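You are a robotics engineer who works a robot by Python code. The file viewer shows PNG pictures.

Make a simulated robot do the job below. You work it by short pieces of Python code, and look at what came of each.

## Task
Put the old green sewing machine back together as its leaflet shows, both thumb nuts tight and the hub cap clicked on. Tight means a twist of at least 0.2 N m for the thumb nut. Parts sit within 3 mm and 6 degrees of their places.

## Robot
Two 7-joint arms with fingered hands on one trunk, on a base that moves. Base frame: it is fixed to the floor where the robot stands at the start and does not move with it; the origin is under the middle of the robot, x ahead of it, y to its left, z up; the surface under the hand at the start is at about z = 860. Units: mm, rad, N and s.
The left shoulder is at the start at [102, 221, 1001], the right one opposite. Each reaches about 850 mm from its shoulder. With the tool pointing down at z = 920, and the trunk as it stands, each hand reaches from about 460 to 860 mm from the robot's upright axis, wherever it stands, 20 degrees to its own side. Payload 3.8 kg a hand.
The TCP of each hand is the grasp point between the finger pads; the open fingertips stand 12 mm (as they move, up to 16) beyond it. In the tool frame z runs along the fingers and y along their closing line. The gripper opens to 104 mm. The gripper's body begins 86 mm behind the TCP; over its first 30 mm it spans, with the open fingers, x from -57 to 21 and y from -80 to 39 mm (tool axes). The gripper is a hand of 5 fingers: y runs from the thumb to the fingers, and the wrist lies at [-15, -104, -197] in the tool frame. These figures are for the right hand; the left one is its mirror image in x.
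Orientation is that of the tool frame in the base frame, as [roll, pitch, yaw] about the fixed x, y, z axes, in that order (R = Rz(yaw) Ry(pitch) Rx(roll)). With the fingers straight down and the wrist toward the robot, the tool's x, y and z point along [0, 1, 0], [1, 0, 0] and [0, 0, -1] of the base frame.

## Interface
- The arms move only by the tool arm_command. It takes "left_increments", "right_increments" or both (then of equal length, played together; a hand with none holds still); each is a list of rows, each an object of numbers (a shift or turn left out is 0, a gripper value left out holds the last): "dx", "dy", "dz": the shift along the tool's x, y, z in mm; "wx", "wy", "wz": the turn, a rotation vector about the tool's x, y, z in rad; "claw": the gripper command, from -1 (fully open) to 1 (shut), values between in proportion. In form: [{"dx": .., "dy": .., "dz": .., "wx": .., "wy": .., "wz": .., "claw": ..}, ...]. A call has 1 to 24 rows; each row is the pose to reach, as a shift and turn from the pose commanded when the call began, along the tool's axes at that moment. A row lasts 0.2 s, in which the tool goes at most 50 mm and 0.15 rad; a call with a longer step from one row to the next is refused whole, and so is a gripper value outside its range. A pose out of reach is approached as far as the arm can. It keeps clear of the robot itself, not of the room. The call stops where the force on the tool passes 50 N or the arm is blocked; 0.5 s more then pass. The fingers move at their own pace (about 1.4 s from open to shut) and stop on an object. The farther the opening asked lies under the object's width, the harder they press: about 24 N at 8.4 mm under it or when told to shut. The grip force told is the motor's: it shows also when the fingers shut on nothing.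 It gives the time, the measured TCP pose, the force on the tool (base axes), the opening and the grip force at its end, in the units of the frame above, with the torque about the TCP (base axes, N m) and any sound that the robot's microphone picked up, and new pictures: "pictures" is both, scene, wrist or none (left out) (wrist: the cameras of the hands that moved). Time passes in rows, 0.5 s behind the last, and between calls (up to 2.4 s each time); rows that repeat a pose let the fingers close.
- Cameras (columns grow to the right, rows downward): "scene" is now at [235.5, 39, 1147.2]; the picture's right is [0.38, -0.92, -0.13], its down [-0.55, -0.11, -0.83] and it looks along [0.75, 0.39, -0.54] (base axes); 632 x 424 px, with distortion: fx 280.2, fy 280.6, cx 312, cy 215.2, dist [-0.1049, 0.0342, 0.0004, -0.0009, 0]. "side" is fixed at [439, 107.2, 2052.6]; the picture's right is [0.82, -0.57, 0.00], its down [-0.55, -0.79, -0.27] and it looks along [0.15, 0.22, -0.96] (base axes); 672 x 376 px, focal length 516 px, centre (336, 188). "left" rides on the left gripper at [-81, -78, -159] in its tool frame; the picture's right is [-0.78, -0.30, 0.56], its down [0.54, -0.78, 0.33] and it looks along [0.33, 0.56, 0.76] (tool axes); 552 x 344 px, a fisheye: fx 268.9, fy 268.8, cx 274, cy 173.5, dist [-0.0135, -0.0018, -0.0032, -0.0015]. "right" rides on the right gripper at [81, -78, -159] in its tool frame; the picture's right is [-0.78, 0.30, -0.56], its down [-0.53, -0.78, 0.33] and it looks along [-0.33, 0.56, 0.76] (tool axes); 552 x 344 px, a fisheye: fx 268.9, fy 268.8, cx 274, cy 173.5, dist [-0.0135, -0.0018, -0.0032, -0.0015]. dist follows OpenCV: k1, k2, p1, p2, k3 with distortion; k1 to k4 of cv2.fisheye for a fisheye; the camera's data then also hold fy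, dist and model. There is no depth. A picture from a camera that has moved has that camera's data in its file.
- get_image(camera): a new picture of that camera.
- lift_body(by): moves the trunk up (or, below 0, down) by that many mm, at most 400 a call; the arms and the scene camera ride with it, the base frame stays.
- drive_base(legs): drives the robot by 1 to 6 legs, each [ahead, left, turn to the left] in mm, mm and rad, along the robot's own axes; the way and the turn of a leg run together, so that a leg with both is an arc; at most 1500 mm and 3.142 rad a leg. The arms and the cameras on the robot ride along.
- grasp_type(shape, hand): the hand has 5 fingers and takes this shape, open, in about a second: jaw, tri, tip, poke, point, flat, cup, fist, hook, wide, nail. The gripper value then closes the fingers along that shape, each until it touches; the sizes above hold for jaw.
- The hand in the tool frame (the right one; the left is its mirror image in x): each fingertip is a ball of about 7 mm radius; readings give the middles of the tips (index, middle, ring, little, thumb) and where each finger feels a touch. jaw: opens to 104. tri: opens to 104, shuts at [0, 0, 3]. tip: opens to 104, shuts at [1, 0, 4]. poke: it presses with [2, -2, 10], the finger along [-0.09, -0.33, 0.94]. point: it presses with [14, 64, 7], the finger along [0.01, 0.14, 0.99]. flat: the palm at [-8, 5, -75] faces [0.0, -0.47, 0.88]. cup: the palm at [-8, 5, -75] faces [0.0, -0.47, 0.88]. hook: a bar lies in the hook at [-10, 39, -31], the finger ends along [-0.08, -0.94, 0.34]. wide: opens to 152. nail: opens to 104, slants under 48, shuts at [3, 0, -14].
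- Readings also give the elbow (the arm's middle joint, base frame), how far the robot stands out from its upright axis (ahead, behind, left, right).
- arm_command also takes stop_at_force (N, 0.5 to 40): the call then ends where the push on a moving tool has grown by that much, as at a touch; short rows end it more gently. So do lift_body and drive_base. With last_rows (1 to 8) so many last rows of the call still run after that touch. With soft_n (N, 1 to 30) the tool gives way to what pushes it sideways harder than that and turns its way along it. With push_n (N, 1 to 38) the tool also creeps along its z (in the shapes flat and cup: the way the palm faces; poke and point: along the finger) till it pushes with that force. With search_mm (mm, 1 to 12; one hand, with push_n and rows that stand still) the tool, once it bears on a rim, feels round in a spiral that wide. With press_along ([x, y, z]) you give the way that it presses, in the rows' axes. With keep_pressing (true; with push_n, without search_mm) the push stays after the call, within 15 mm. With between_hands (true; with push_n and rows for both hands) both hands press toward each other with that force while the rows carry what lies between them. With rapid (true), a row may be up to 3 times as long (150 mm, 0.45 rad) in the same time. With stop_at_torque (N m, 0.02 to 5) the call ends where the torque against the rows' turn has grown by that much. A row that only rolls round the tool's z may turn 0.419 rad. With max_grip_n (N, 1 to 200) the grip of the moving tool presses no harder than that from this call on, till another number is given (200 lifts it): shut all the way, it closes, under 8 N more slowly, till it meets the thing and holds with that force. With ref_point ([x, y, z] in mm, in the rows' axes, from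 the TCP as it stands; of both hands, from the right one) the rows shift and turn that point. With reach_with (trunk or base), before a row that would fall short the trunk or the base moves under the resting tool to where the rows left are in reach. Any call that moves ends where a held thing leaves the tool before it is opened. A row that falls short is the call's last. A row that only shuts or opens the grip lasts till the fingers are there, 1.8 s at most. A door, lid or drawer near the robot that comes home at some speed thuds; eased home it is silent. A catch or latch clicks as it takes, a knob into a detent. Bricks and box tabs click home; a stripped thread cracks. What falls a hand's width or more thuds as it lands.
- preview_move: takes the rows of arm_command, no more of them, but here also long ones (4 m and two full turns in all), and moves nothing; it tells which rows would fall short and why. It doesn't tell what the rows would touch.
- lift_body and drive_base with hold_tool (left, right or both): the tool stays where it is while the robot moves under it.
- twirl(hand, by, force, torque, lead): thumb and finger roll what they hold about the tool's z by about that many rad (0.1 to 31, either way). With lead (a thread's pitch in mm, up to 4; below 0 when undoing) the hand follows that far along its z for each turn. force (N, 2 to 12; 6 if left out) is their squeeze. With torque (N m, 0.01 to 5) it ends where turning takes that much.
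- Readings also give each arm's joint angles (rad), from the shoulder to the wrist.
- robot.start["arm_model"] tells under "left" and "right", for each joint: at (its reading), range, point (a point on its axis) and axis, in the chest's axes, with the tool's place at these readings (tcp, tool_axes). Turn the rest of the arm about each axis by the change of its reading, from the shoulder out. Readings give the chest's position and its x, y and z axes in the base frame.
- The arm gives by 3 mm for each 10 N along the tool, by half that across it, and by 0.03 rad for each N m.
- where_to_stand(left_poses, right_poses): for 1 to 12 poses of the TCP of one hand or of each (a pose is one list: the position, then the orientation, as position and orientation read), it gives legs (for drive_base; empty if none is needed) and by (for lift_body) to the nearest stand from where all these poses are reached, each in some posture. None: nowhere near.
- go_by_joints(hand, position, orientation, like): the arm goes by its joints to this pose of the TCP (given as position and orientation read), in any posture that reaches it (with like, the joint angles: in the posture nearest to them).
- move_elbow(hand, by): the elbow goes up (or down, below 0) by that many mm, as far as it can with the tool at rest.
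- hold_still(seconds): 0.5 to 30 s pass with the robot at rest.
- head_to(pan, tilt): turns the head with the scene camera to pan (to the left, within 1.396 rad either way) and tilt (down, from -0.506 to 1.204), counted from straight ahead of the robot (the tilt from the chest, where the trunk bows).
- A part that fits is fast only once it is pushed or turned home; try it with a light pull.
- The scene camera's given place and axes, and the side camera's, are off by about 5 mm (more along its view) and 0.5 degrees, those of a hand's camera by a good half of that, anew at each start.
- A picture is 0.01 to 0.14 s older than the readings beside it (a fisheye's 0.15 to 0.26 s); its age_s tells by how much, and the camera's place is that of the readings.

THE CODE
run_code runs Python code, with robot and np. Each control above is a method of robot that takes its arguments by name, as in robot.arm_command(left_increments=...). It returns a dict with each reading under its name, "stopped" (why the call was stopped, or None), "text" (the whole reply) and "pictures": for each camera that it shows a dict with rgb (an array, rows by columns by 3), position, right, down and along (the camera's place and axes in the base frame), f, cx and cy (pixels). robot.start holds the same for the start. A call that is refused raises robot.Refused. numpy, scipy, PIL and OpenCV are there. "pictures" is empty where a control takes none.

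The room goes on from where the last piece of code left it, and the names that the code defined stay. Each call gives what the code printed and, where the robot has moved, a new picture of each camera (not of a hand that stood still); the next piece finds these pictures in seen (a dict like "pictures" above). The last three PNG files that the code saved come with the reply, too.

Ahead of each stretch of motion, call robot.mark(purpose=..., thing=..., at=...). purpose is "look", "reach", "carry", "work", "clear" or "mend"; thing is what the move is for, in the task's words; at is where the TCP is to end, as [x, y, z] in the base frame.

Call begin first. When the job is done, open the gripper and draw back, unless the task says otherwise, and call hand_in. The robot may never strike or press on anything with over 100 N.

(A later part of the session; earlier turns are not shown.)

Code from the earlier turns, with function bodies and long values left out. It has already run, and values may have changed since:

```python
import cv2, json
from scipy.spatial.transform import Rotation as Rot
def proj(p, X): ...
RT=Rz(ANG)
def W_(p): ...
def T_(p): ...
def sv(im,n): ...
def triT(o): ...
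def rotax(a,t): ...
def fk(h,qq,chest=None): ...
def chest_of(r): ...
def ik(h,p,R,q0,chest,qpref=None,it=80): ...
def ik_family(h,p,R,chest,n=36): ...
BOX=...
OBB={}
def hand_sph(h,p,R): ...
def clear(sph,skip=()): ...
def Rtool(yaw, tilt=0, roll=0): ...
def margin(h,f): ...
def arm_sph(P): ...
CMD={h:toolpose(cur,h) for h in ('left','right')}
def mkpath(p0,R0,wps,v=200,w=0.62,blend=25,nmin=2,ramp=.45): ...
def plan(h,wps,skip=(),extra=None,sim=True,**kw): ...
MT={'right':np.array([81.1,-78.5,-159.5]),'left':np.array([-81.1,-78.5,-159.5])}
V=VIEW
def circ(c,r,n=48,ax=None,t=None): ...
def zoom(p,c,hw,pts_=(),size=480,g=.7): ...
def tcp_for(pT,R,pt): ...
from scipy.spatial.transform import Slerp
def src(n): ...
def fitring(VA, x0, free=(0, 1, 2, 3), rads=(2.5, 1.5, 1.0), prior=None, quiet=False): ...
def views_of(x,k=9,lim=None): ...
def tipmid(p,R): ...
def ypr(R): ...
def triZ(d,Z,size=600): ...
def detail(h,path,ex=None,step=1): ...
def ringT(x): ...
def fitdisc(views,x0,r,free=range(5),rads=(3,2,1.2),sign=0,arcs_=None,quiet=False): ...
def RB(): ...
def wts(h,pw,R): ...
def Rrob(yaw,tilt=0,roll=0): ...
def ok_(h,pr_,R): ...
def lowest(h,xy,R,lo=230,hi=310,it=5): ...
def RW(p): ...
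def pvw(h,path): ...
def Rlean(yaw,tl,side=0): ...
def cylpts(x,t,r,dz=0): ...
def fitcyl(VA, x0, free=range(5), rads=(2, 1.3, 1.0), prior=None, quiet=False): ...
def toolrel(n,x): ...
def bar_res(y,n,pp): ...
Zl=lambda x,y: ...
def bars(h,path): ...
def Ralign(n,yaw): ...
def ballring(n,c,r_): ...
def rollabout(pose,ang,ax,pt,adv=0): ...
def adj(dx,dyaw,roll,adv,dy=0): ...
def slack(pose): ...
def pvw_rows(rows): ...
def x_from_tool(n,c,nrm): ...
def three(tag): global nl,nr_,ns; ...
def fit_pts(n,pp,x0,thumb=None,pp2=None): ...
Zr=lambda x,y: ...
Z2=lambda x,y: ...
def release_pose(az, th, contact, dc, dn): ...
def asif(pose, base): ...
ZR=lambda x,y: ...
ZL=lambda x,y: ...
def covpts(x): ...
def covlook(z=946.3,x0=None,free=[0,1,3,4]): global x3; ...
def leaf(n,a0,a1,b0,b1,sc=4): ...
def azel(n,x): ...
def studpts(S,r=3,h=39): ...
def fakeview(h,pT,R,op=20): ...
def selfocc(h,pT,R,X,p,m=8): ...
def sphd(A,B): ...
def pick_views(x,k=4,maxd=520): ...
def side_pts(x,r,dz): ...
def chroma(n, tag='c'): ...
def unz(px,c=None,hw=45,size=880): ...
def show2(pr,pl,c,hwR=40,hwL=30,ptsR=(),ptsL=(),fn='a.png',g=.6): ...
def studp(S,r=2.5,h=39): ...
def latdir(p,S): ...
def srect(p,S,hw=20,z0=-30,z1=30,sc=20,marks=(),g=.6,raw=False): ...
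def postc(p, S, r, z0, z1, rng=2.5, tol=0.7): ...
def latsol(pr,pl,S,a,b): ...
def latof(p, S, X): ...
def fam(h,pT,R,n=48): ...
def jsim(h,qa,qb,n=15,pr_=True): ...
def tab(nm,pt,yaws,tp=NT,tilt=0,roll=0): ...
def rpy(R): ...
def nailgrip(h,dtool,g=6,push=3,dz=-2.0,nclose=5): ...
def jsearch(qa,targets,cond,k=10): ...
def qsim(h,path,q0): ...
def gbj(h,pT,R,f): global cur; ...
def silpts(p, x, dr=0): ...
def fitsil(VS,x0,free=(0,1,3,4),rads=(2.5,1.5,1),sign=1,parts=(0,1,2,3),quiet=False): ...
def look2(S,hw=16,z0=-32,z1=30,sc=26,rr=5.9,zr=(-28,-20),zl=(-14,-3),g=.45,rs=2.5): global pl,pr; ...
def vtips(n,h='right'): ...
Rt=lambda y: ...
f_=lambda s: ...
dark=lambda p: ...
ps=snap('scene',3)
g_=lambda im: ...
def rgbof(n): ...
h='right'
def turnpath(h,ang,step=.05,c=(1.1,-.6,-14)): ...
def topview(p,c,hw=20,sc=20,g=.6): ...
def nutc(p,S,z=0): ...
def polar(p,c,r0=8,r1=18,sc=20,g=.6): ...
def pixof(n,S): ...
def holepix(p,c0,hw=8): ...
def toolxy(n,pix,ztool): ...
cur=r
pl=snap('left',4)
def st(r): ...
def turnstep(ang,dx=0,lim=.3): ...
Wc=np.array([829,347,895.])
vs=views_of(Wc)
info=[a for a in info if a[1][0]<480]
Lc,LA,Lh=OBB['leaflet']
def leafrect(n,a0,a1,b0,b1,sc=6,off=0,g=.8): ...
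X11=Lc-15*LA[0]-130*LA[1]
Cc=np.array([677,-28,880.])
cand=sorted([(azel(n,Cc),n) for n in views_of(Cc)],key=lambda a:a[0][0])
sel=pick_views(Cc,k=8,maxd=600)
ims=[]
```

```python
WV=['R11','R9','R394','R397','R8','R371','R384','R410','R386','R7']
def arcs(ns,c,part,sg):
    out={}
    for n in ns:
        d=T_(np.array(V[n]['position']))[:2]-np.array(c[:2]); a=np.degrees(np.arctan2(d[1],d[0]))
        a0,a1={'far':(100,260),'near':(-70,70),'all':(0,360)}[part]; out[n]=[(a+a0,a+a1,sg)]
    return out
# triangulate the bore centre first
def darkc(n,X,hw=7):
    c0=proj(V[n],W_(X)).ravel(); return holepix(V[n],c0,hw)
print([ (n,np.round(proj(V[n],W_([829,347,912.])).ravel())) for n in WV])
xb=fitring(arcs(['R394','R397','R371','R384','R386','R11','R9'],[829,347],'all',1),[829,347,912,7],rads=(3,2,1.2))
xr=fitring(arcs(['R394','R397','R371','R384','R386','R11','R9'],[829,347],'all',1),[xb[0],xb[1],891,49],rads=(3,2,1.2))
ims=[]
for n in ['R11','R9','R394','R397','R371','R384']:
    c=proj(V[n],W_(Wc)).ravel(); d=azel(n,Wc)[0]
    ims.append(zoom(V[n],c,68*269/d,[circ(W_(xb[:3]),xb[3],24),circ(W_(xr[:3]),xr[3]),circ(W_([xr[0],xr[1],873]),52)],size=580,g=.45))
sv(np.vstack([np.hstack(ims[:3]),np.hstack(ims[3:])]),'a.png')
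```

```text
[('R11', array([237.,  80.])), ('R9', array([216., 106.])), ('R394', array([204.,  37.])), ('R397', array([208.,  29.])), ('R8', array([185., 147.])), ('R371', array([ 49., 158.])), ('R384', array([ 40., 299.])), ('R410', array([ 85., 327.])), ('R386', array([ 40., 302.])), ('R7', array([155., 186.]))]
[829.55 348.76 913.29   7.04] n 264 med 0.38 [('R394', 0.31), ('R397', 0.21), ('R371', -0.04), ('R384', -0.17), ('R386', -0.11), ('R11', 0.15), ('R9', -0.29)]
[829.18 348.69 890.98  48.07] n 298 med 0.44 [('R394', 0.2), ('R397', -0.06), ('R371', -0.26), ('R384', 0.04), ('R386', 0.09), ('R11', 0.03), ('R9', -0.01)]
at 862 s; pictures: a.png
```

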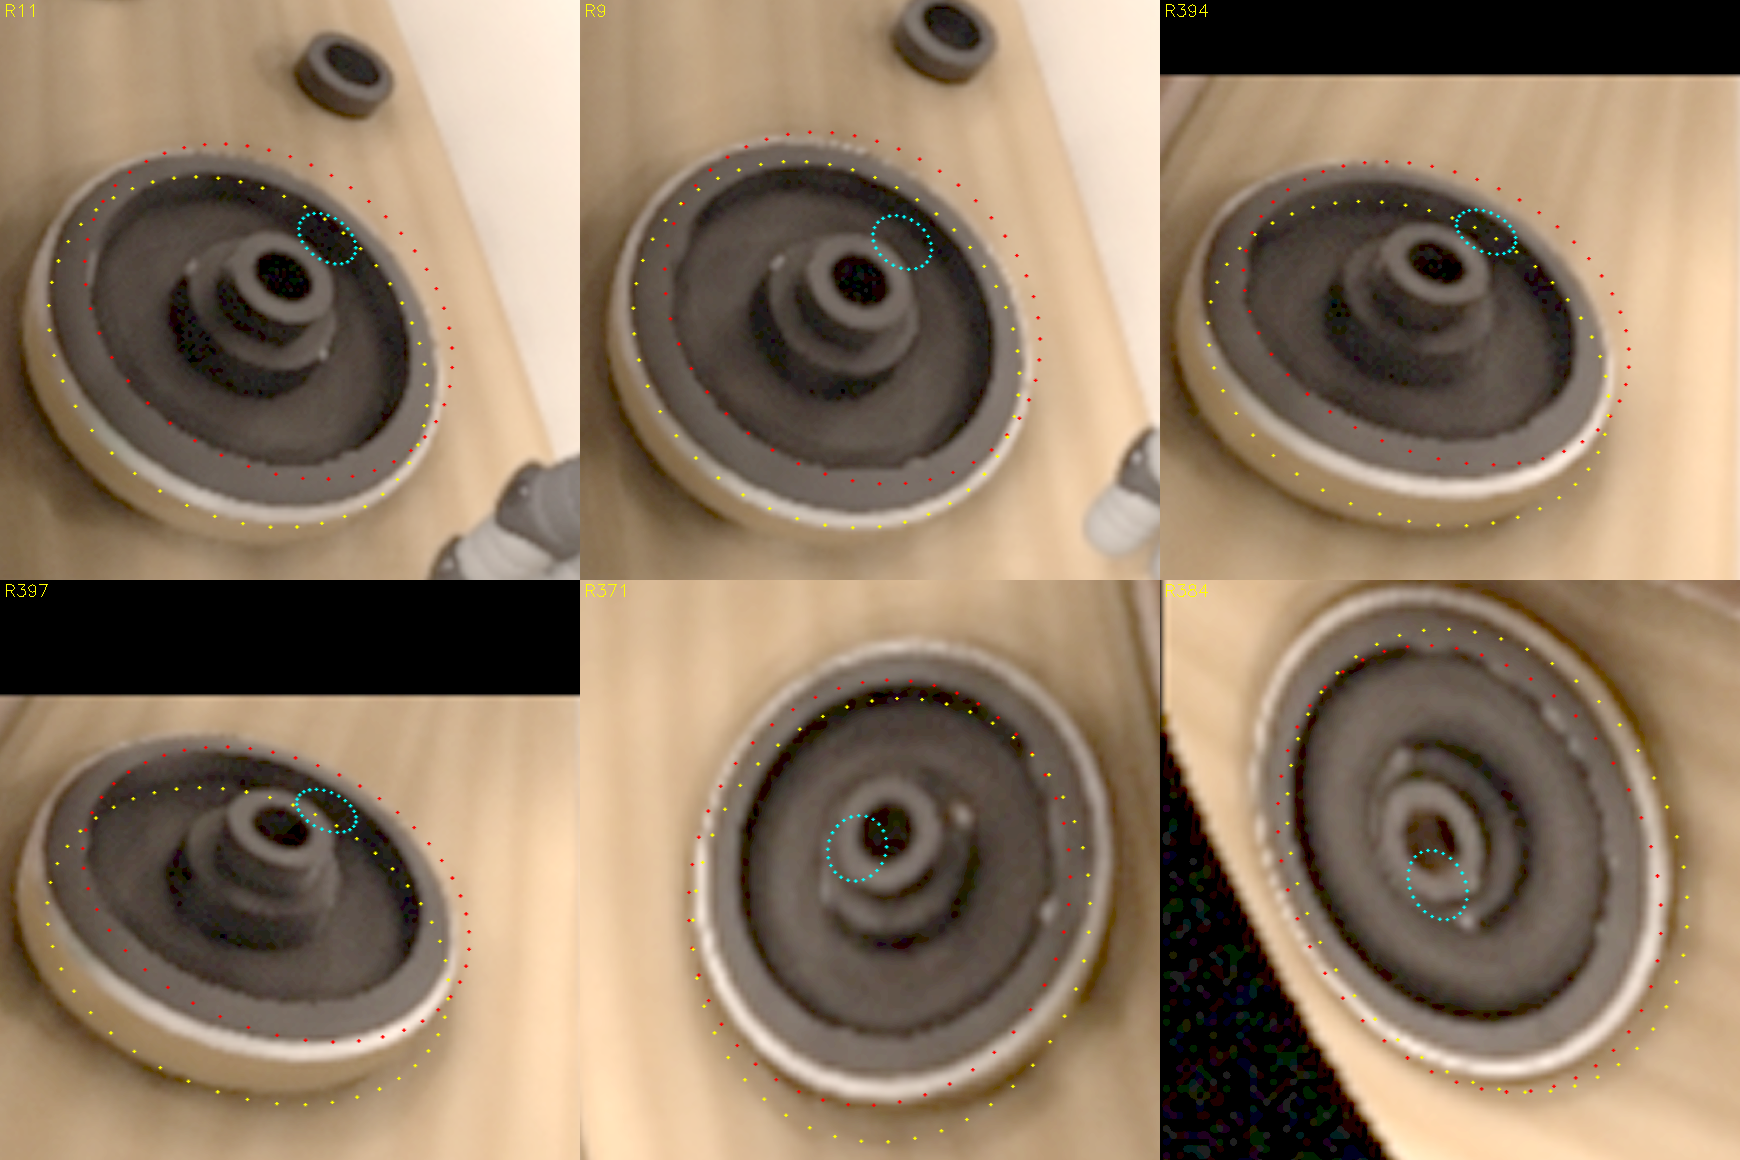

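```python
pk={'R11':(284,275),'R9':(280,279),'R394':(276,262),'R397':(281,246),'R371':(306,250),'R384':(270,260)}
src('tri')
o=[]
for n,q in pk.items():
    c=proj(V[n],W_(Wc)).ravel(); hw=68*269/azel(n,Wc)[0]; o.append((V[n],c-hw+np.array(q)*2*hw/580))
Xb,e=triT(o); print(Xb,e)
ns=list(pk)
xb=fitring(arcs(ns,Xb,'all',1),[*Xb,6.5],rads=(2,1.2))
xr=fitring(arcs(ns,Xb,'all',1),[xb[0],xb[1],889,50],rads=(4,3,2,1.2))
def wheelov(rings,ns=ns,size=580):
    ims=[]
    for n in ns:
        c=proj(V[n],W_([xb[0],xb[1],888])).ravel(); d=azel(n,Wc)[0]
        ims.append(zoom(V[n],c,66*269/d,[circ(W_([xb[0],xb[1],z]),r_,int(12+r_)) for z,r_ in rings],size=size,g=.45))
    sv(np.vstack([np.hstack(ims[:3]),np.hstack(ims[3:])]),'a.png')
wheelov([(xb[2],xb[3]),(xr[2],xr[3]),(873,53),(xb[2],11.5),(xb[2]-10,18),(xr[2],41)])
```

```text
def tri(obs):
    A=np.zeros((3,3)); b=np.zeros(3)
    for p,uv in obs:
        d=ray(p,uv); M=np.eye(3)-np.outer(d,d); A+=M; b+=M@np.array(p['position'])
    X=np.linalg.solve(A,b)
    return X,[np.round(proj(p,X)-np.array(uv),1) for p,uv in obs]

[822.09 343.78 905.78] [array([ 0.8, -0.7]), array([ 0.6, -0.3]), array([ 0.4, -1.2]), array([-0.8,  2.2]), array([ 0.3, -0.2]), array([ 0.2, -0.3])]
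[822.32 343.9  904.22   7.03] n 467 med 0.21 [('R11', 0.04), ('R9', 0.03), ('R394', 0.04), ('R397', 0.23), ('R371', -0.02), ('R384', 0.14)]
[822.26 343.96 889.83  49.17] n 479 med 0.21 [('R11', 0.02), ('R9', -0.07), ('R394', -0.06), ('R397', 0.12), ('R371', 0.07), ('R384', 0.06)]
at 862 s; pictures: a.png
```

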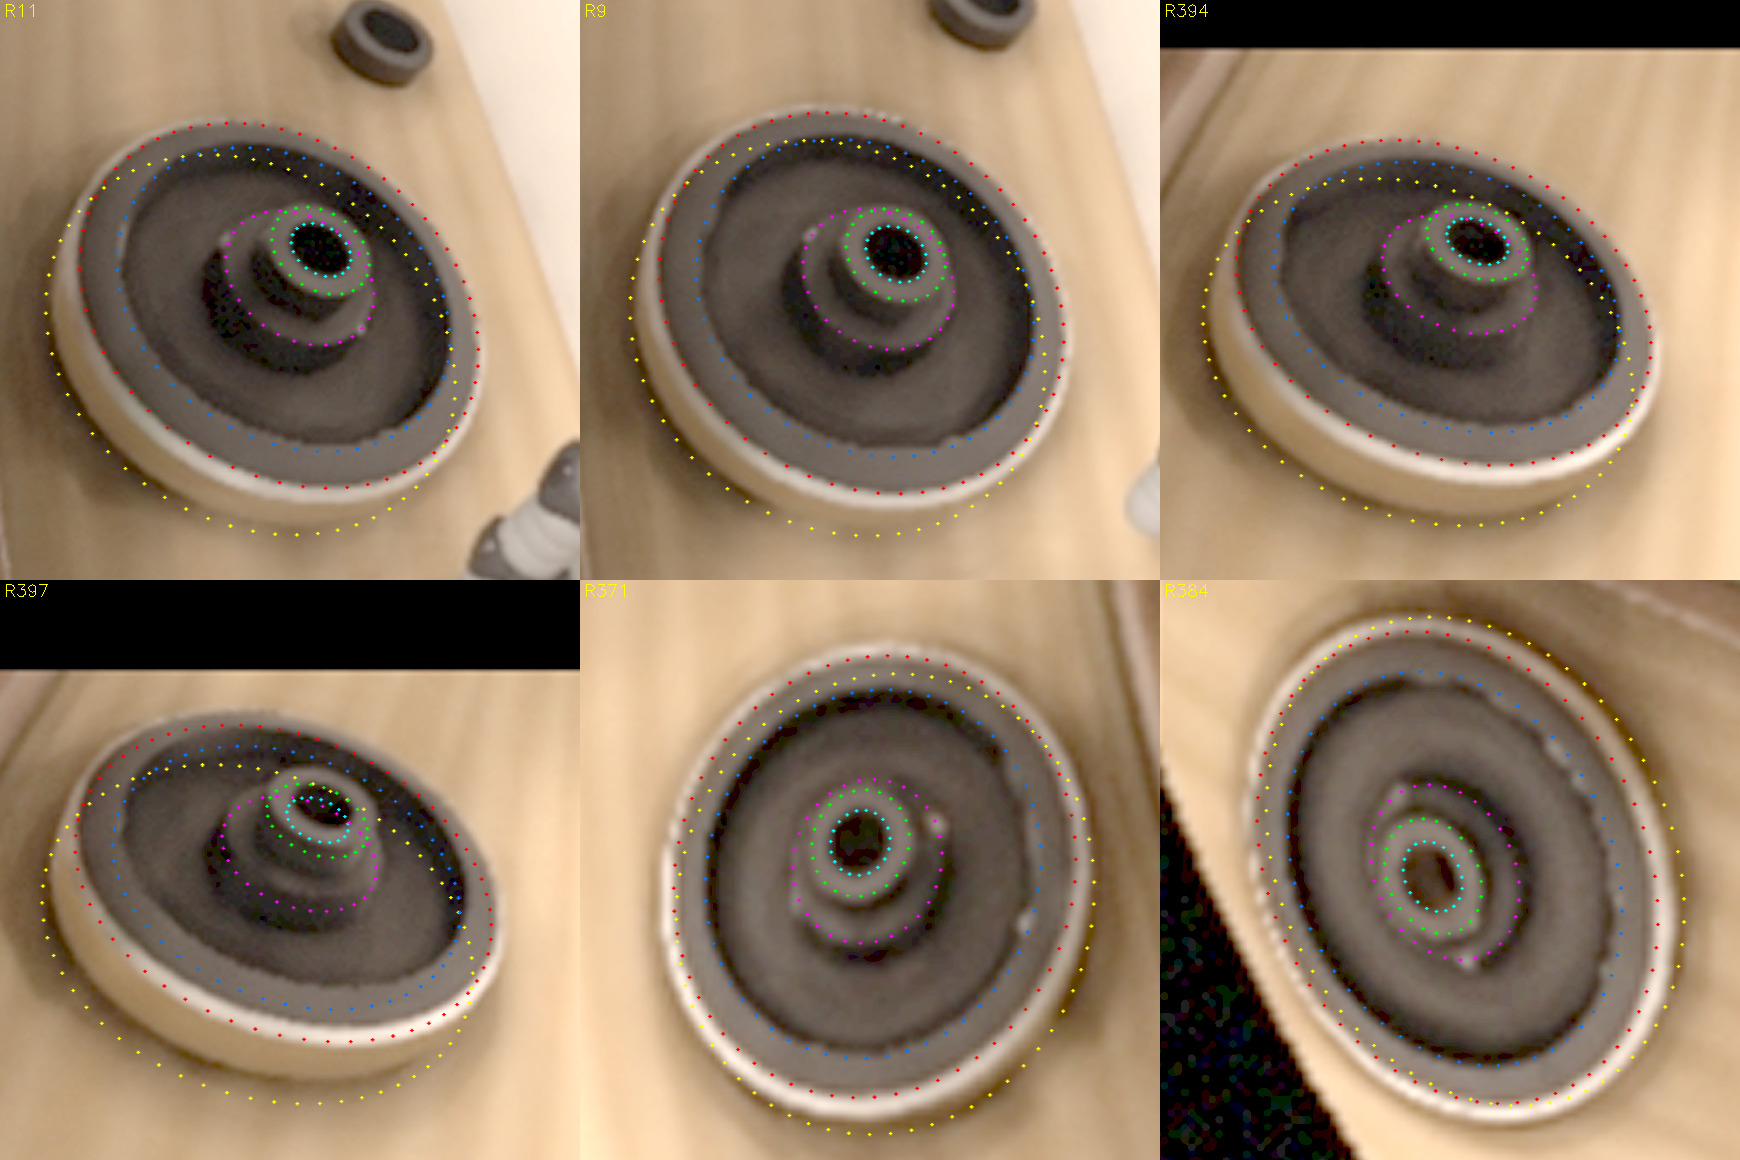

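```python
BOX['wheel']=([770,292,870],[874.5,396,905]); BOX['nut2']=([665,448,1100],[693,476,1136])
Sx=np.array([677,262,1062.])
sel=pick_views(Sx,k=12,maxd=560); print(sel)
def shaftpts(x,n=24):
    u,z,v0,r_=x; t=np.linspace(0,2*np.pi,n,endpoint=False)
    return [np.c_[u+r_*np.cos(t),v0+0*t,z+r_*np.sin(t)]@RT.T,np.c_[u+r_*np.cos(t),288+0*t,z+r_*np.sin(t)]@RT.T]
def shov(x,ns,hw=34,size=440,nc=4):
    ims=[zoom(V[n],proj(V[n],W_(Sx)).ravel(),hw*V[n]['f']/azel(n,Sx)[0],shaftpts(x),size=size,g=.6) for n in ns]
    while len(ims)%nc: ims.append(ims[0]*0)
    sv(np.vstack([np.hstack(ims[i:i+nc]) for i in range(0,len(ims),nc)]),'a.png')
shov([677,1062,251,6.3],[n for n,a in sel])
```

```text
[('R300', (200, -130, -1)), ('R421', (249, 80, 69)), ('R420', (252, 69, 67)), ('R419', (261, 60, 63)), ('R7', (274, -32, 78)), ('R309', (281, 37, 70)), ('R130', (318, -162, -5)), ('S202', (497, 163, 49)), ('S0', (516, -148, 9)), ('R3', (517, -138, 44))]
at 862 s; pictures: a.png
```

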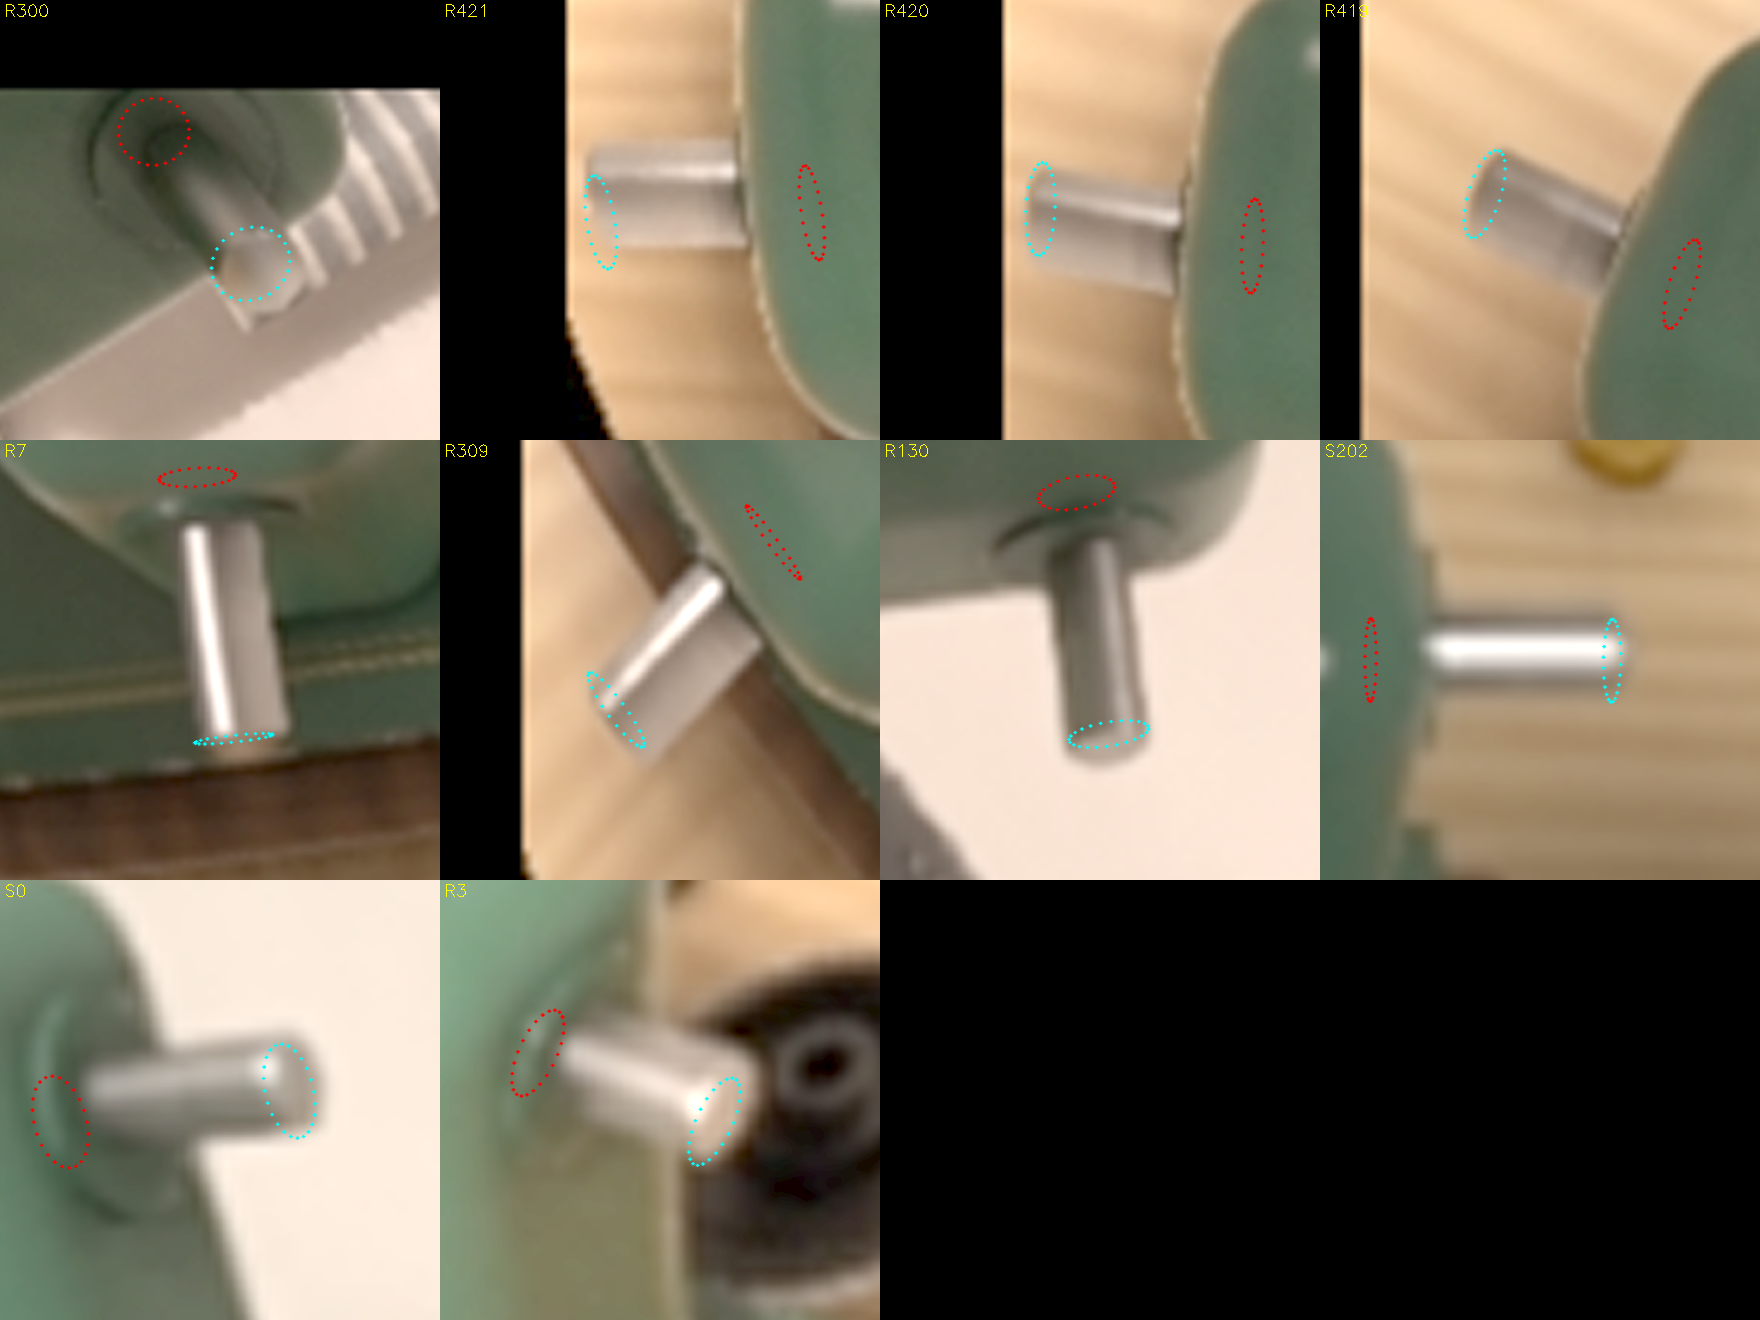

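```python
SH=np.array([678.8,250,1063.])
def Rside(phi,dyaw=0,dpit=0):
    y=np.array([np.cos(np.radians(phi)),0,-np.sin(np.radians(phi))]); z=np.array([0,1.,0]); M_=np.c_[np.cross(y,z),y,z]
    return RT@rotax([0,0,1],np.radians(dyaw))@rotax([1,0,0],np.radians(dpit))@M_
ch=chest_of(cur)
def showfam(pT,R,n=24,cond=lambda f:f[1]<1.5,skip=()):
    F=[f for f in ik_family(h,W_(pT),R,ch,n) if cond(f) and margin(h,f)>.12]
    for f in F:
        P=fk(h,f,ch)[2]; el=ch[1].T@(P[3]-ch[0])
        if (-el[1]<170 and el[0]<220): continue
        print('    ',f.round(2),'m%.2f'%margin(h,f),T_(P[3]).round(),clear(arm_sph(P),skip)[:2])
for phi in (-60,-30,0,30,60,90,120):
    R=Rside(phi); pT=np.array([678.8,228,1063.]); print(phi,'cam',(pT+T_(R@np.array([81,-78,-159.]))).round(),clear(hand_sph(h,W_(pT+[0,33,0]),R),('shaft',)))
    showfam(pT,R,16)
```

```text
-60 cam [ 570.   69. 1036.] (45.0, 'pillar', 24)
     [-0.37  0.33  0.42  1.37  2.64 -1.57 -1.4 ] m0.22 [ 349.   76. 1114.] (72.1, 'table')
     [-0.37  0.33  0.42  1.37 -0.5   1.57  1.74] m0.43 [ 349.   76. 1114.] (72.0, 'table')
     [-0.23  0.11  0.69  1.37  2.34 -1.72 -1.22] m0.29 [ 356.  140. 1092.] (69.8, 'table')
     [-0.23  0.11  0.69  1.37 -0.8   1.72  1.92] m0.29 [ 356.  140. 1092.] (69.8, 'table')
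     [ 0.23  1.24 -1.33  1.37 -2.36 -1.71 -2.27] m0.30 [ 510.  -33. 1261.] (87.0, 'table')
     [ 0.23  1.24 -1.33  1.37  0.79  1.71  0.87] m0.30 [ 510.  -33. 1261.] (87.0, 'table')
     [-0.31  1.08 -0.54  1.37 -2.66 -1.57 -2.08] m0.20 [ 452.  -39. 1227.] (83.5, 'table')
     [-0.31  1.08 -0.54  1.37  0.48  1.57  1.06] m0.44 [ 452.  -39. 1227.] (83.5, 'table')
     [-0.46  0.84 -0.13  1.37  0.16  1.49  1.28] m0.51 [ 402.  -20. 1187.] (79.4, 'table')
     [-0.45  0.58  0.16  1.37 -0.18  1.49  1.52] m0.51 [ 365.   20. 1147.] (75.4, 'table')
-30 cam [ 571.   69. 1094.] (45.0, 'pillar', 24)
     [-0.54  0.24  0.51  1.62  2.49 -1.25 -0.89] m0.37 [ 296.   78. 1124.] (102.7, 'table')
     [-0.54  0.24  0.51  1.62 -0.65  1.25  2.25] m0.61 [ 296.   78. 1124.] (102.7, 'table')
     [-0.37 -0.    0.74  1.62  2.16 -1.45 -0.7 ] m0.40 [ 306.  152. 1097.] (100.1, 'table')
     [-0.37 -0.    0.74  1.62 -0.98  1.45  2.44] m0.40 [ 306.  152. 1097.] (100.1, 'table')
     [-0.13 -0.19  1.02  1.62  1.87 -1.69 -0.59] m0.21 [ 343.  222. 1087.] (99.1, 'table')
     [-0.13 -0.19  1.02  1.62 -1.27  1.69  2.55] m0.21 [ 343.  222. 1087.] (99.1, 'table')
     [-0.24  1.37 -0.9   1.62 -2.25 -1.39 -1.93] m0.61 [ 483.  -59. 1294.] (119.5, 'table')
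     [-0.24  1.37 -0.9   1.62  0.89  1.39  1.21] m0.62 [ 483.  -59. 1294.] (119.4, 'table')
     [-0.71  1.11 -0.19  1.62 -2.59 -1.21 -1.72] m0.27 [ 413.  -63. 1256.] (115.7, 'table')
     [-0.71  1.11 -0.19  1.62  0.55  1.21  1.42] m0.44 [ 413.  -63. 1256.] (115.6, 'table')
     [-0.74  0.81  0.09  1.62  0.15  1.12  1.69] m0.41 [ 353.  -38. 1210.] (111.1, 'table')
     [-0.67  0.51  0.3   1.62 -0.27  1.13  1.99] m0.49 [ 312.   12. 1164.] (106.6, 'table')
0 cam [ 601.   69. 1144.] (45.0, 'pillar', 24)
     [-0.64  0.16  0.6   1.85  2.14 -1.07 -0.21] m0.51 [ 261.   86. 1134.] (149.3, 'table')
     [-0.43 -0.09  0.81  1.85  1.84 -1.34 -0.08] m0.31 [ 280.  167. 1103.] (146.3, 'table')
     [-0.95  0.75  0.3   1.85 -0.06  0.76  2.29] m0.20 [ 315.  -47. 1235.] (159.0, 'table')
     [-0.81  0.45  0.44  1.85  2.55 -0.85 -0.46] m0.32 [ 274.   10. 1180.] (153.7, 'table')
     [-0.81  0.45  0.44  1.85 -0.6   0.85  2.68] m0.32 [ 274.   10. 1180.] (153.7, 'table')
30 cam [ 652.   69. 1172.] (45.0, 'pillar', 24)
     [-0.63  0.12  0.69  2.01  1.71 -1.16  0.56] m0.50 [ 259.   94. 1131.] (198.4, 'table')
     [-0.63  0.12  0.69  2.01 -1.43  1.16 -2.58] m0.42 [ 259.   94. 1131.] (198.5, 'table')
     [-0.38 -0.12  0.87  2.01  1.47 -1.48  0.56] m0.28 [ 287.  179. 1099.] (187.3, 'table')
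     [-0.38 -0.12  0.87  2.01 -1.67  1.48 -2.58] m0.28 [ 287.  179. 1099.] (187.3, 'table')
     [-0.84  0.41  0.56  2.01  2.   -0.86  0.46] m0.32 [ 262.   14. 1183.] (203.3, 'table')
     [-0.84  0.41  0.56  2.01 -1.14  0.86 -2.69] m0.32 [ 262.   14. 1183.] (203.4, 'table')
60 cam [ 710.   69. 1171.] (45.0, 'pillar', 24)
     [-0.51  0.16  0.74  2.05  1.45 -1.49  1.19] m0.46 [ 292.   95. 1118.] (209.4, 'shaft')
     [-0.51  0.16  0.74  2.05 -1.69  1.49 -1.95] m0.46 [ 292.   95. 1118.] (209.5, 'shaft')
     [-0.25 -0.08  0.9   2.05  1.21 -1.79  1.12] m0.21 [ 326.  181. 1089.] (195.5, 'table')
     [-0.25 -0.08  0.9   2.05 -1.93  1.79 -2.02] m0.21 [ 326.  181. 1089.] (195.5, 'table')
     [ 1.69  0.17  2.41  2.05 -1.22 -1.79 -0.63] m0.16 [ 667.  246. 1390.] (185.3, 'shaft')
     [1.69 0.17 2.41 2.05 1.93 1.79 2.51] m0.16 [ 667.  246. 1390.] (185.4, 'shaft')
     [-0.98  0.73  0.59  2.05  1.96 -0.86  1.1 ] m0.17 [ 309.  -49. 1241.] (224.7, 'shaft')
     [-0.98  0.73  0.59  2.05 -1.18  0.86 -2.04] m0.17 [ 309.  -49. 1241.] (224.8, 'shaft')
     [-0.74  0.44  0.63  2.05  1.68 -1.17  1.2 ] m0.41 [ 286.   14. 1171.] (218.0, 'shaft')
     [-0.74  0.44  0.63  2.05 -1.46  1.17 -1.95] m0.41 [ 286.   14. 1171.] (218.1, 'shaft')
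90 cam [ 760.   69. 1141.] (45.0, 'pillar', 24)
     [-0.35  0.26  0.71  1.96  1.39 -1.83  1.7 ] m0.18 [ 345.   87. 1109.] (203.4, 'shaft')
     [-0.35  0.26  0.71  1.96 -1.75  1.83 -1.44] m0.18 [ 345.   87. 1109.] (203.5, 'shaft')
     [ 1.78  0.16  2.37  1.96 -1.54 -1.65 -0.09] m0.20 [ 664.  248. 1415.] (198.2, 'shaft')
     [-0.82  0.82  0.57  1.96  1.9  -1.22  1.66] m0.33 [ 351.  -51. 1231.] (220.6, 'shaft')
     [-0.82  0.82  0.57  1.96 -1.25  1.22 -1.49] m0.33 [ 351.  -51. 1231.] (220.7, 'shaft')
     [-0.58  0.53  0.61  1.96  1.64 -1.52  1.72] m0.48 [ 335.    9. 1160.] (212.9, 'shaft')
     [-0.58  0.53  0.61  1.96 -1.5   1.52 -1.42] m0.48 [ 335.    9. 1160.] (213.0, 'shaft')
120 cam [ 788.   69. 1090.] (45.0, 'pillar', 24)
     [ 1.74  0.17  2.37  1.77 -1.82 -1.73  0.45] m0.20 [ 666.  246. 1405.] (195.3, 'shaft')
     [ 1.74  0.17  2.37  1.77  1.32  1.73 -2.69] m0.20 [ 666.  246. 1405.] (195.3, 'shaft')
     [-0.85  1.22  0.41  1.77  2.31 -1.29  1.89] m0.30 [ 438.  -74. 1299.] (221.3, 'shaft')
     [-0.85  1.22  0.41  1.77 -0.83  1.29 -1.25] m0.30 [ 438.  -74. 1299.] (221.4, 'shaft')
     [-0.59  0.93  0.4   1.77  2.02 -1.53  2.05] m0.48 [ 404.  -47. 1225.] (215.8, 'shaft')
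     [-0.59  0.93  0.4   1.77 -1.12  1.53 -1.09] m0.48 [ 404.  -47. 1225.] (215.9, 'shaft')
     [-0.39  0.64  0.49  1.77  1.76 -1.8   2.14] m0.21 [ 390.    6. 1159.] (208.5, 'shaft')
     [-0.39  0.64  0.49  1.77 -1.38  1.8  -1.  ] m0.21 [ 390.    6. 1159.] (208.6, 'shaft')
at 862 s; pictures: none, as the robot has not moved
```

```python
WC=np.array([822.3,343.9,889.]); NH=np.array([-.3,.8,3.5])
p0,R0_=CMD[h]; q0=np.array(cur['right_joint angles'])
def wheelsph(): return [[NH[0]+44*np.cos(t),NH[1]+44*np.sin(t),11,10] for t in np.linspace(0,2*np.pi,16,endpoint=False)]
res=[]
for y in (45,60,75,90,105):
    Rp=Rtool(y,0,0); pg=tcp_for(WC,Rp,NH)
    pa_=mkpath(p0,R0_,[(p0+[0,0,32],R0_),(W_([770,410,1160]),Rtool((y+142)/2,0,0)),(W_(pg+[0,0,150]),Rp),(W_(pg),Rp)])
    Q,ok,mg,ca,stp=qsim(h,pa_,q0); hc=min(clear(hand_sph(h,p,R),('wheel','table','nut2','stud2'))[:2] for p,R in pa_)
    print(y,Q[-1].round(2),ok,'mg %.2f'%mg,'arm',ca,'hand',hc,'q2max %.2f'%Q[:,1].max())
    for phi in (-75,-60,-45,-30):
        Rs=Rside(phi); pe=tcp_for(SH+[0,-25,0],Rs,[NH[0],NH[1],19.5])
        Rm=Slerp([0,1],Rot.from_matrix([Rp,Rs]))([.45])[0].as_matrix()
        pb_=mkpath(W_(pg),Rp,[(W_(pg+[0,0,50]),Rp),(W_([815,250,1020]),Rp),(W_([760,180,1060]),Rm),(W_(pe+[0,-25,0]),Rs),(W_(pe),Rs),(W_(pe+[0,56,0]),Rs)])
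        Q2,ok,mg,ca,stp=qsim(h,pb_,Q[-1]); hc=min(clear(hand_sph(h,p,R),('wheel','shaft'))[:2] for p,R in pb_[3:])
        print('     phi',phi,Q2[-1].round(2),ok,'mg %.2f'%mg,'arm',ca,'hand',hc,'q2max %.2f'%Q2[:,1].max(),'step %.2f'%stp,len(pb_))
```

```text
45 [ 0.07  0.46 -0.16  1.57 -2.49  0.95  2.83] True mg 0.01 arm 7.3 hand (-35.1, 'pillar') q2max 1.21
     phi -75 [-0.16  0.12  0.6   1.31 -0.79  1.81  1.66] True mg 0.09 arm 12.0 hand (24.3, 'boss2') q2max 0.69 step 0.18 22
     phi -60 [-0.24  0.05  0.64  1.43 -0.84  1.66  1.9 ] True mg 0.11 arm 11.9 hand (22.2, 'boss2') q2max 0.69 step 0.17 22
     phi -45 [-0.31 -0.01  0.67  1.55 -0.91  1.52  2.15] True mg 0.11 arm 11.9 hand (21.5, 'boss2') q2max 0.69 step 0.15 22
     phi -30 [-0.37 -0.06  0.68  1.68 -1.01  1.39  2.42] True mg 0.11 arm 11.9 hand (22.2, 'boss2') q2max 0.69 step 0.14 22
60 [ 0.67  0.99 -1.2   1.48 -1.82  0.5   2.83] True mg 0.01 arm 50.8 hand (-30.8, 'pillar') q2max 1.23
     phi -75 [ 0.4   1.16 -1.47  1.31  0.71  1.76  0.65] True mg 0.08 arm 51.7 hand (33.6, 'pillar') q2max 1.67 step 0.49 22
     phi -60 [ 0.38  1.22 -1.5   1.43  0.83  1.66  0.8 ] True mg 0.10 arm 51.7 hand (32.9, 'pillar') q2max 1.67 step 0.46 22
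     phi -45 [ 0.38  1.29 -1.54  1.55  0.93  1.54  0.94] True mg 0.10 arm 51.7 hand (33.6, 'pillar') q2max 1.68 step 0.43 22
     phi -30 [ 0.39  1.37 -1.59  1.68  1.03  1.4   1.09] True mg 0.10 arm 51.8 hand (35.7, 'pillar') q2max 1.69 step 0.40 22
75 [ 1.04  0.97 -1.69  1.35 -1.14  0.46  2.18] True mg 0.49 arm 74.1 hand (-15.8, 'pillar') q2max 1.19
     phi -75 [ 0.68  1.15 -1.86  1.31  0.84  1.83  0.58] True mg 0.01 arm 75.2 hand (42.0, 'table') q2max 1.59 step 0.27 22
     phi -60 [ 0.68  1.21 -1.9   1.43  0.94  1.73  0.74] True mg 0.13 arm 75.2 hand (44.5, 'pillar') q2max 1.60 step 0.26 22
     phi -45 [ 0.7   1.28 -1.94  1.55  1.03  1.61  0.9 ] True mg 0.26 arm 75.2 hand (44.5, 'pillar') q2max 1.61 step 0.25 22
     phi -30 [ 0.74  1.36 -1.99  1.68  1.1   1.46  1.05] True mg 0.41 arm 75.2 hand (44.5, 'pillar') q2max 1.62 step 0.22 23
90 [ 1.02  0.9  -1.62  1.21 -0.97  0.68  1.79] True mg 0.68 arm 91.6 hand (16.1, 'pillar') q2max 1.12
     phi -75 [ 0.57  1.16 -1.7   1.31  0.79  1.81  0.6 ] True mg 0.04 arm 79.6 hand (42.0, 'table') q2max 1.52 step 0.20 22
     phi -60 [ 0.56  1.22 -1.74  1.43  0.9   1.7   0.76] True mg 0.15 arm 86.8 hand (44.5, 'pillar') q2max 1.52 step 0.20 22
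     phi -45 [ 0.57  1.29 -1.78  1.55  0.99  1.58  0.91] True mg 0.28 arm 93.7 hand (44.5, 'pillar') q2max 1.53 step 0.18 23
     phi -30 [ 0.6   1.37 -1.83  1.68  1.07  1.44  1.07] True mg 0.43 arm 93.7 hand (44.5, 'pillar') q2max 1.54 step 0.16 24
105 [ 1.03  0.81 -1.59  1.04 -0.93  0.91  1.52] True mg 0.68 arm 100.7 hand (41.2, 'nut1') q2max 1.04
     phi -75 [ 0.5   1.16 -1.6   1.31  0.76  1.79  0.62] True mg 0.05 arm 79.3 hand (42.0, 'table') q2max 1.44 step 0.16 22
     phi -60 [ 0.48  1.22 -1.64  1.43  0.87  1.68  0.78] True mg 0.17 arm 86.6 hand (44.5, 'pillar') q2max 1.44 step 0.15 23
     phi -45 [ 0.49  1.29 -1.68  1.55  0.97  1.56  0.93] True mg 0.30 arm 100.3 hand (44.5, 'pillar') q2max 1.45 step 0.14 24
     phi -30 [ 0.51  1.37 -1.73  1.68  1.05  1.42  1.08] True mg 0.44 arm 103.9 hand (44.5, 'pillar') q2max 1.48 step 0.13 25
at 862 s; pictures: none, as the robot has not moved
```

```python
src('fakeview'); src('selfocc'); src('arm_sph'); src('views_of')
print(T_(CMD['left'][0]),ypr(CMD['left'][1]),T_(np.array(pl['position'])),T_(np.array(pl['along'])),T_(np.array(ps['position'])))
```

```text
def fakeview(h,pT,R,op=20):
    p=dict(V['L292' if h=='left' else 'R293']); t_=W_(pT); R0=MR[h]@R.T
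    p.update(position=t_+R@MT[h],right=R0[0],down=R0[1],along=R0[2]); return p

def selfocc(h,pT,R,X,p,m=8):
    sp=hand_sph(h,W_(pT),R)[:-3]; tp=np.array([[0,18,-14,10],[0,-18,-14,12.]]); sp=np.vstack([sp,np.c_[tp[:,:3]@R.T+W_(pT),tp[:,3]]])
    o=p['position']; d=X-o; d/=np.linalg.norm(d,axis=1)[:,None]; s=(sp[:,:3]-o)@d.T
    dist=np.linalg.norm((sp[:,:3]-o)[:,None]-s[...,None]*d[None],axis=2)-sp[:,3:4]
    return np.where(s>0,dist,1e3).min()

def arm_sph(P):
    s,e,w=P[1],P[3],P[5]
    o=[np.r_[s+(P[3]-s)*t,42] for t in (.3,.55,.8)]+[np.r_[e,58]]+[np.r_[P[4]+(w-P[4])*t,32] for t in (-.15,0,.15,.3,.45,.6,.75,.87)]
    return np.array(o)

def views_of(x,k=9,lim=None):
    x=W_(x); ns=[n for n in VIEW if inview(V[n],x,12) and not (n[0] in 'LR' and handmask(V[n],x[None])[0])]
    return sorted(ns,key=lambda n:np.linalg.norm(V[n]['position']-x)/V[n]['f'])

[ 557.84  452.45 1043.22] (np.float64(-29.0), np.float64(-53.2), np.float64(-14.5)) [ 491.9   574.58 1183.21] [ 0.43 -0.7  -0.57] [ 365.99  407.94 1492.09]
at 862 s; pictures: none, as the robot has not moved
```

```python
rng=np.random.default_rng(1)
Rs=Rside(-35); pe=tcp_for(SH+[0,31,0],Rs,[NH[0],NH[1],19.5])
RHs=np.vstack([hand_sph('right',W_(pe+[0,dv,0]),Rs) for dv in (0,-40,-80)]+[np.c_[np.array([[678.8+44*np.cos(t),v,1063+44*np.sin(t)] for t in np.linspace(0,6.28,12) for v in (230,270)])@RT.T,np.full(24,12)]])
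qr=ik('right',W_(pe),Rs,np.array([0.5,1.33,-1.7,1.62,1.0,1.5,1.0]),ch)[0]; RHs=np.vstack([RHs,arm_sph(fk('right',qr,ch)[2])])
tg=np.array([SH,SH+[0,30,0],SH+[-52,-10,0],SH+[0,-10,52],SH+[0,-10,-52],SH+[0,-40,0],SH+[0,-40,25],[678.8,390,1109],[678.8,326,1109],[678.8,390,1190],[678.8,326,1190]])@RT.T
pL0,RL0=CMD['left']; qL0=np.array(cur['left_joint angles'])
out=[]
for it in range(2500):
    cam=np.array([rng.uniform(470,560),rng.uniform(300,400),rng.uniform(1085,1160)])
    R=Rot.from_rotvec(rng.normal(0,.3,3)).as_matrix()@RL0
    pT=cam-T_(R@MT['left']); p=fakeview('left',pT,R)
    d=tg-p['position']; ang=np.degrees(np.arccos((d@p['along'])/np.linalg.norm(d,axis=1)))
    uv=proj(p,tg)
    if ang.max()>48 or uv[:,1].min()<15 or uv[:,1].max()>330: continue
    so=selfocc('left',pT,R,tg,p)
    if so<8: continue
    hs=hand_sph('left',W_(pT),R); c1=clear(hs)[0]; c2=sphd(hs,RHs)
    if min(c1,c2)<28: continue
    q,o=ik('left',W_(pT),R,qL0,ch)
    if not o or margin('left',q)<.2: continue
    ca=clear(arm_sph(fk('left',q,ch)[2]))[0]
    dist=np.linalg.norm(cam-SH); az=np.degrees(np.arctan2(cam[1]-SH[1],cam[0]-SH[0])); el=np.degrees(np.arcsin((cam[2]-SH[2])/dist))
    out.append((dist+1.5*el+40*Rot.from_matrix(R@RL0.T).magnitude(),cam.round(),pT.round(),round(az),round(el),round(so),c1,round(c2),ca,q.round(2),R))
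out.sort(key=lambda a:a[0]); print(len(out))
for o in out[:12]: print(round(o[0]),*o[1:-1],ypr(o[-1]),np.degrees(Rot.from_matrix(o[-1]@RL0.T).magnitude()).round())
```

```text
0
at 862 s; pictures: none, as the robot has not moved
```

```python
from collections import Counter
tg=np.array([SH,SH+[0,30,0],SH+[0,-10,52],SH+[0,-30,20],SH+[0,-10,-25],[678.8,390,1109],[678.8,326,1109],[678.8,390,1170],[678.8,326,1170]])@RT.T
out=[]; why=Counter()
for it in range(6000):
    cam=np.array([rng.uniform(440,560),rng.uniform(290,420),rng.uniform(1085,1175)])
    R=Rot.from_rotvec(rng.normal(0,.35,3)).as_matrix()@RL0
    pT=cam-T_(R@MT['left']); p=fakeview('left',pT,R)
    d=tg-p['position']; ang=np.degrees(np.arccos((d@p['along'])/np.linalg.norm(d,axis=1)))
    uv=proj(p,tg)
    if ang.max()>55 or uv[:,1].min()<8 or uv[:,1].max()>336: why['fov']+=1; continue
    so=selfocc('left',pT,R,tg,p)
    if so<3: why['occ']+=1; continue
    hs=hand_sph('left',W_(pT),R); c1=clear(hs)[0]; c2=sphd(hs,RHs)
    if c1<22: why['env']+=1; continue
    if c2<25: why['right']+=1; continue
    q,o=ik('left',W_(pT),R,qL0,ch)
    if not o or margin('left',q)<.2: why['ik']+=1; continue
    ca=clear(arm_sph(fk('left',q,ch)[2]))[0]
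    dist=np.linalg.norm(cam-SH); az=np.degrees(np.arctan2(cam[1]-SH[1],cam[0]-SH[0])); el=np.degrees(np.arcsin((cam[2]-SH[2])/dist))
    out.append((dist+1.5*el+40*Rot.from_matrix(R@RL0.T).magnitude(),cam.round(),pT.round(),round(az),round(el),round(so),c1,round(c2),ca,q.round(2),R))
out.sort(key=lambda a:a[0]); print(len(out),why)
for o in out[:12]: print(round(o[0]),*o[1:-1],ypr(o[-1]),np.degrees(Rot.from_matrix(o[-1]@RL0.T).magnitude()).round())
```

```text
3 Counter({'fov': 5557, 'occ': 404, 'env': 36})
350 [ 443.  404. 1175.] [ 545.  334. 1024.] 147 22 18 50.2 66 177.2 [ 0.09  0.39 -1.    2.09  0.61 -0.76  0.31] (np.float64(-24.0), np.float64(-35.1), np.float64(-15.1)) 20.0
350 [ 444.  399. 1157.] [ 573.  351. 1018.] 148 19 4 28.1 56 155.9 [ 0.27  0.37 -1.09  2.07  0.54 -0.87  0.06] (np.float64(-43.2), np.float64(-10.2), np.float64(-17.5)) 41.0
351 [ 457.  418. 1168.] [ 589.  371. 1031.] 143 21 18 22.7 96 195.7 [-0.19  0.3  -0.79  2.11  0.38 -0.6   0.37] (np.float64(-3.3), np.float64(-41.4), np.float64(-20.4)) 32.0
at 862 s; pictures: none, as the robot has not moved
```

```python
def evalL(cam,R,tg,RHs,full=False):
    pT=cam-T_(R@MT['left']); p=fakeview('left',pT,R)
    d=tg-p['position']; ang=np.degrees(np.arccos((d@p['along'])/np.linalg.norm(d,axis=1))); uv=proj(p,tg)
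    pen=max(0,ang.max()-52)*10+max(0,10-uv[:,1].min())*3+max(0,uv[:,1].max()-334)*3
    so=selfocc('left',pT,R,tg,p); hs=hand_sph('left',W_(pT),R); c1=clear(hs)[0]; c2=sphd(hs,RHs)
    pen+=max(0,6-so)*10+max(0,25-c1)*10+max(0,28-c2)*10
    dist=np.linalg.norm(cam-SH); az=np.degrees(np.arctan2(cam[1]-SH[1],cam[0]-SH[0]))%360; el=np.degrees(np.arcsin((cam[2]-SH[2])/dist))
    pen+=max(0,146-az)*10+max(0,az-170)*10
    sc=dist+1.5*abs(el)+50*Rot.from_matrix(R@RL0.T).magnitude()+pen
    if not full: return sc
    q,o=ik('left',W_(pT),R,qL0,ch)
    return round(sc),cam.round(),pT.round(),round(dist),round(az),round(el),round(so),c1,round(c2),o,round(margin('left',q),2),clear(arm_sph(fk('left',q,ch)[2]))[:2],q.round(2),ypr(R),np.degrees(Rot.from_matrix(R@RL0.T).magnitude()).round()
def optL(tg,RHs,seeds,N=2500):
    rs=[]
    for cam,R in seeds:
        b=evalL(cam,R,tg,RHs); s=1.
        for it in range(N):
            s=rng.choice([1,.3,.1]); c2=cam+rng.normal(0,15*s,3); R2=Rot.from_rotvec(rng.normal(0,.12*s,3)).as_matrix()@R; e=evalL(c2,R2,tg,RHs)
            if e<b: b,cam,R=e,c2,R2
        print(*evalL(cam,R,tg,RHs,True)); rs.append((cam,R))
    return rs
seeds=[(o[1].astype(float),o[-1]) for o in out[:3]]
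rsA=optL(tg,RHs,seeds); print()
rsB=optL(tg[:5],RHs,seeds)
```

```text
316 [ 451.  379. 1140.] [ 573.  294. 1014.] 273 151 16 8 25.3 28 True 0.6 (161.0, 'bed') [-0.02  0.25 -0.97  1.91  0.69 -0.5   0.09] (np.float64(-17.1), np.float64(-44.2), np.float64(-23.8)) 21.0
315 [ 448.  363. 1136.] [ 579.  304. 1003.] 267 154 16 15 25.6 28 True 0.57 (173.3, 'bed') [-0.07  0.22 -0.96  1.95  0.4  -0.59  0.19] (np.float64(-18.3), np.float64(-33.8), np.float64(-23.2)) 28.0
314 [ 446.  383. 1125.] [ 573.  291. 1009.] 275 150 13 7 25.7 29 True 0.65 (149.3, 'bed') [-0.02  0.27 -0.99  1.86  0.87 -0.4  -0.08] (np.float64(-16.6), np.float64(-47.1), np.float64(-27.3)) 22.0

232 [ 481.  328. 1076.] [548. 181. 966.] 213 159 4 25 26.3 28 True 0.34 (64.2, 'bed') [ 0.17 -0.06 -1.09  1.3   1.59 -0.67 -0.79] (np.float64(-38.1), np.float64(-54.5), np.float64(-26.6)) 15.0
236 [ 471.  306. 1091.] [547. 173. 970.] 217 165 7 25 33.6 28 True 0.38 (87.0, 'bed') [ 0.16 -0.02 -1.16  1.4   1.38 -0.53 -0.5 ] (np.float64(-32.8), np.float64(-52.6), np.float64(-22.5)) 9.0
230 [ 479.  322. 1071.] [553. 178. 961.] 213 160 2 25 25.4 28 True 0.33 (63.2, 'bed') [ 0.17 -0.07 -1.09  1.28  1.59 -0.64 -0.83] (np.float64(-37.6), np.float64(-52.9), np.float64(-27.9)) 16.0
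at 862 s; pictures: none, as the robot has not moved
```

```python
camA,RLA=rsA[1]; pLA=camA-T_(RLA@MT['left']); print(pLA)
Rp=Rtool(103,0,0); pg=tcp_for(WC,Rp,NH); print(pg)
p0,R0_=CMD[h]
pathR=plan(h,[(T_(p0)+[0,0,32],R0_),([770,410,1160],Rtool(122,0,0)),(pg+[0,0,150],Rp),(pg+[0,0,50],Rp)],skip=('nut2','stud2'),v=200)
pathL=plan('left',[(T_(pL0)+[-8,-70,-5],None),(pLA,RLA)],v=110,w=.3)
n=max(len(pathR),len(pathL)); PR=pathR+[pathR[-1]]*(n-len(pathR)); PL=[(pL0,RL0)]*(n-len(pathL))+pathL
Q=qsim(h,PR,cur['right_joint angles'])[0]
print(min(sphd(np.vstack([hand_sph(h,*a),arm_sph(fk(h,q,ch)[2])]),hand_sph('left',*b)) for a,b,q in zip(PR,PL,Q)),len(pathR),len(pathL))
```

```text
[ 578.91  304.18 1003.15]
[822.19 343.05 892.5 ]
 sim right rows 12 ik True hand (41.8, 'nut1', 18, 0) arm (118.2, 'pillar', 10, 11) jmargin 0.68 elbow [ 624.   71. 1289.] q [ 1.12  0.93 -1.61  1.23 -0.98  0.9   1.67]
 preview: every row is in reach
 sim left rows 14 ik True hand (25.6, 'pillar', 13, 13) arm (104.5, 'shirt', 11, 0) jmargin 0.54 elbow [ 189.  644. 1087.] q [-0.08  0.21 -0.95  1.95  0.41 -0.59  0.17]
 preview: every row is in reach
63.85224675215238 12 14
at 862 s; pictures: scene, side
```

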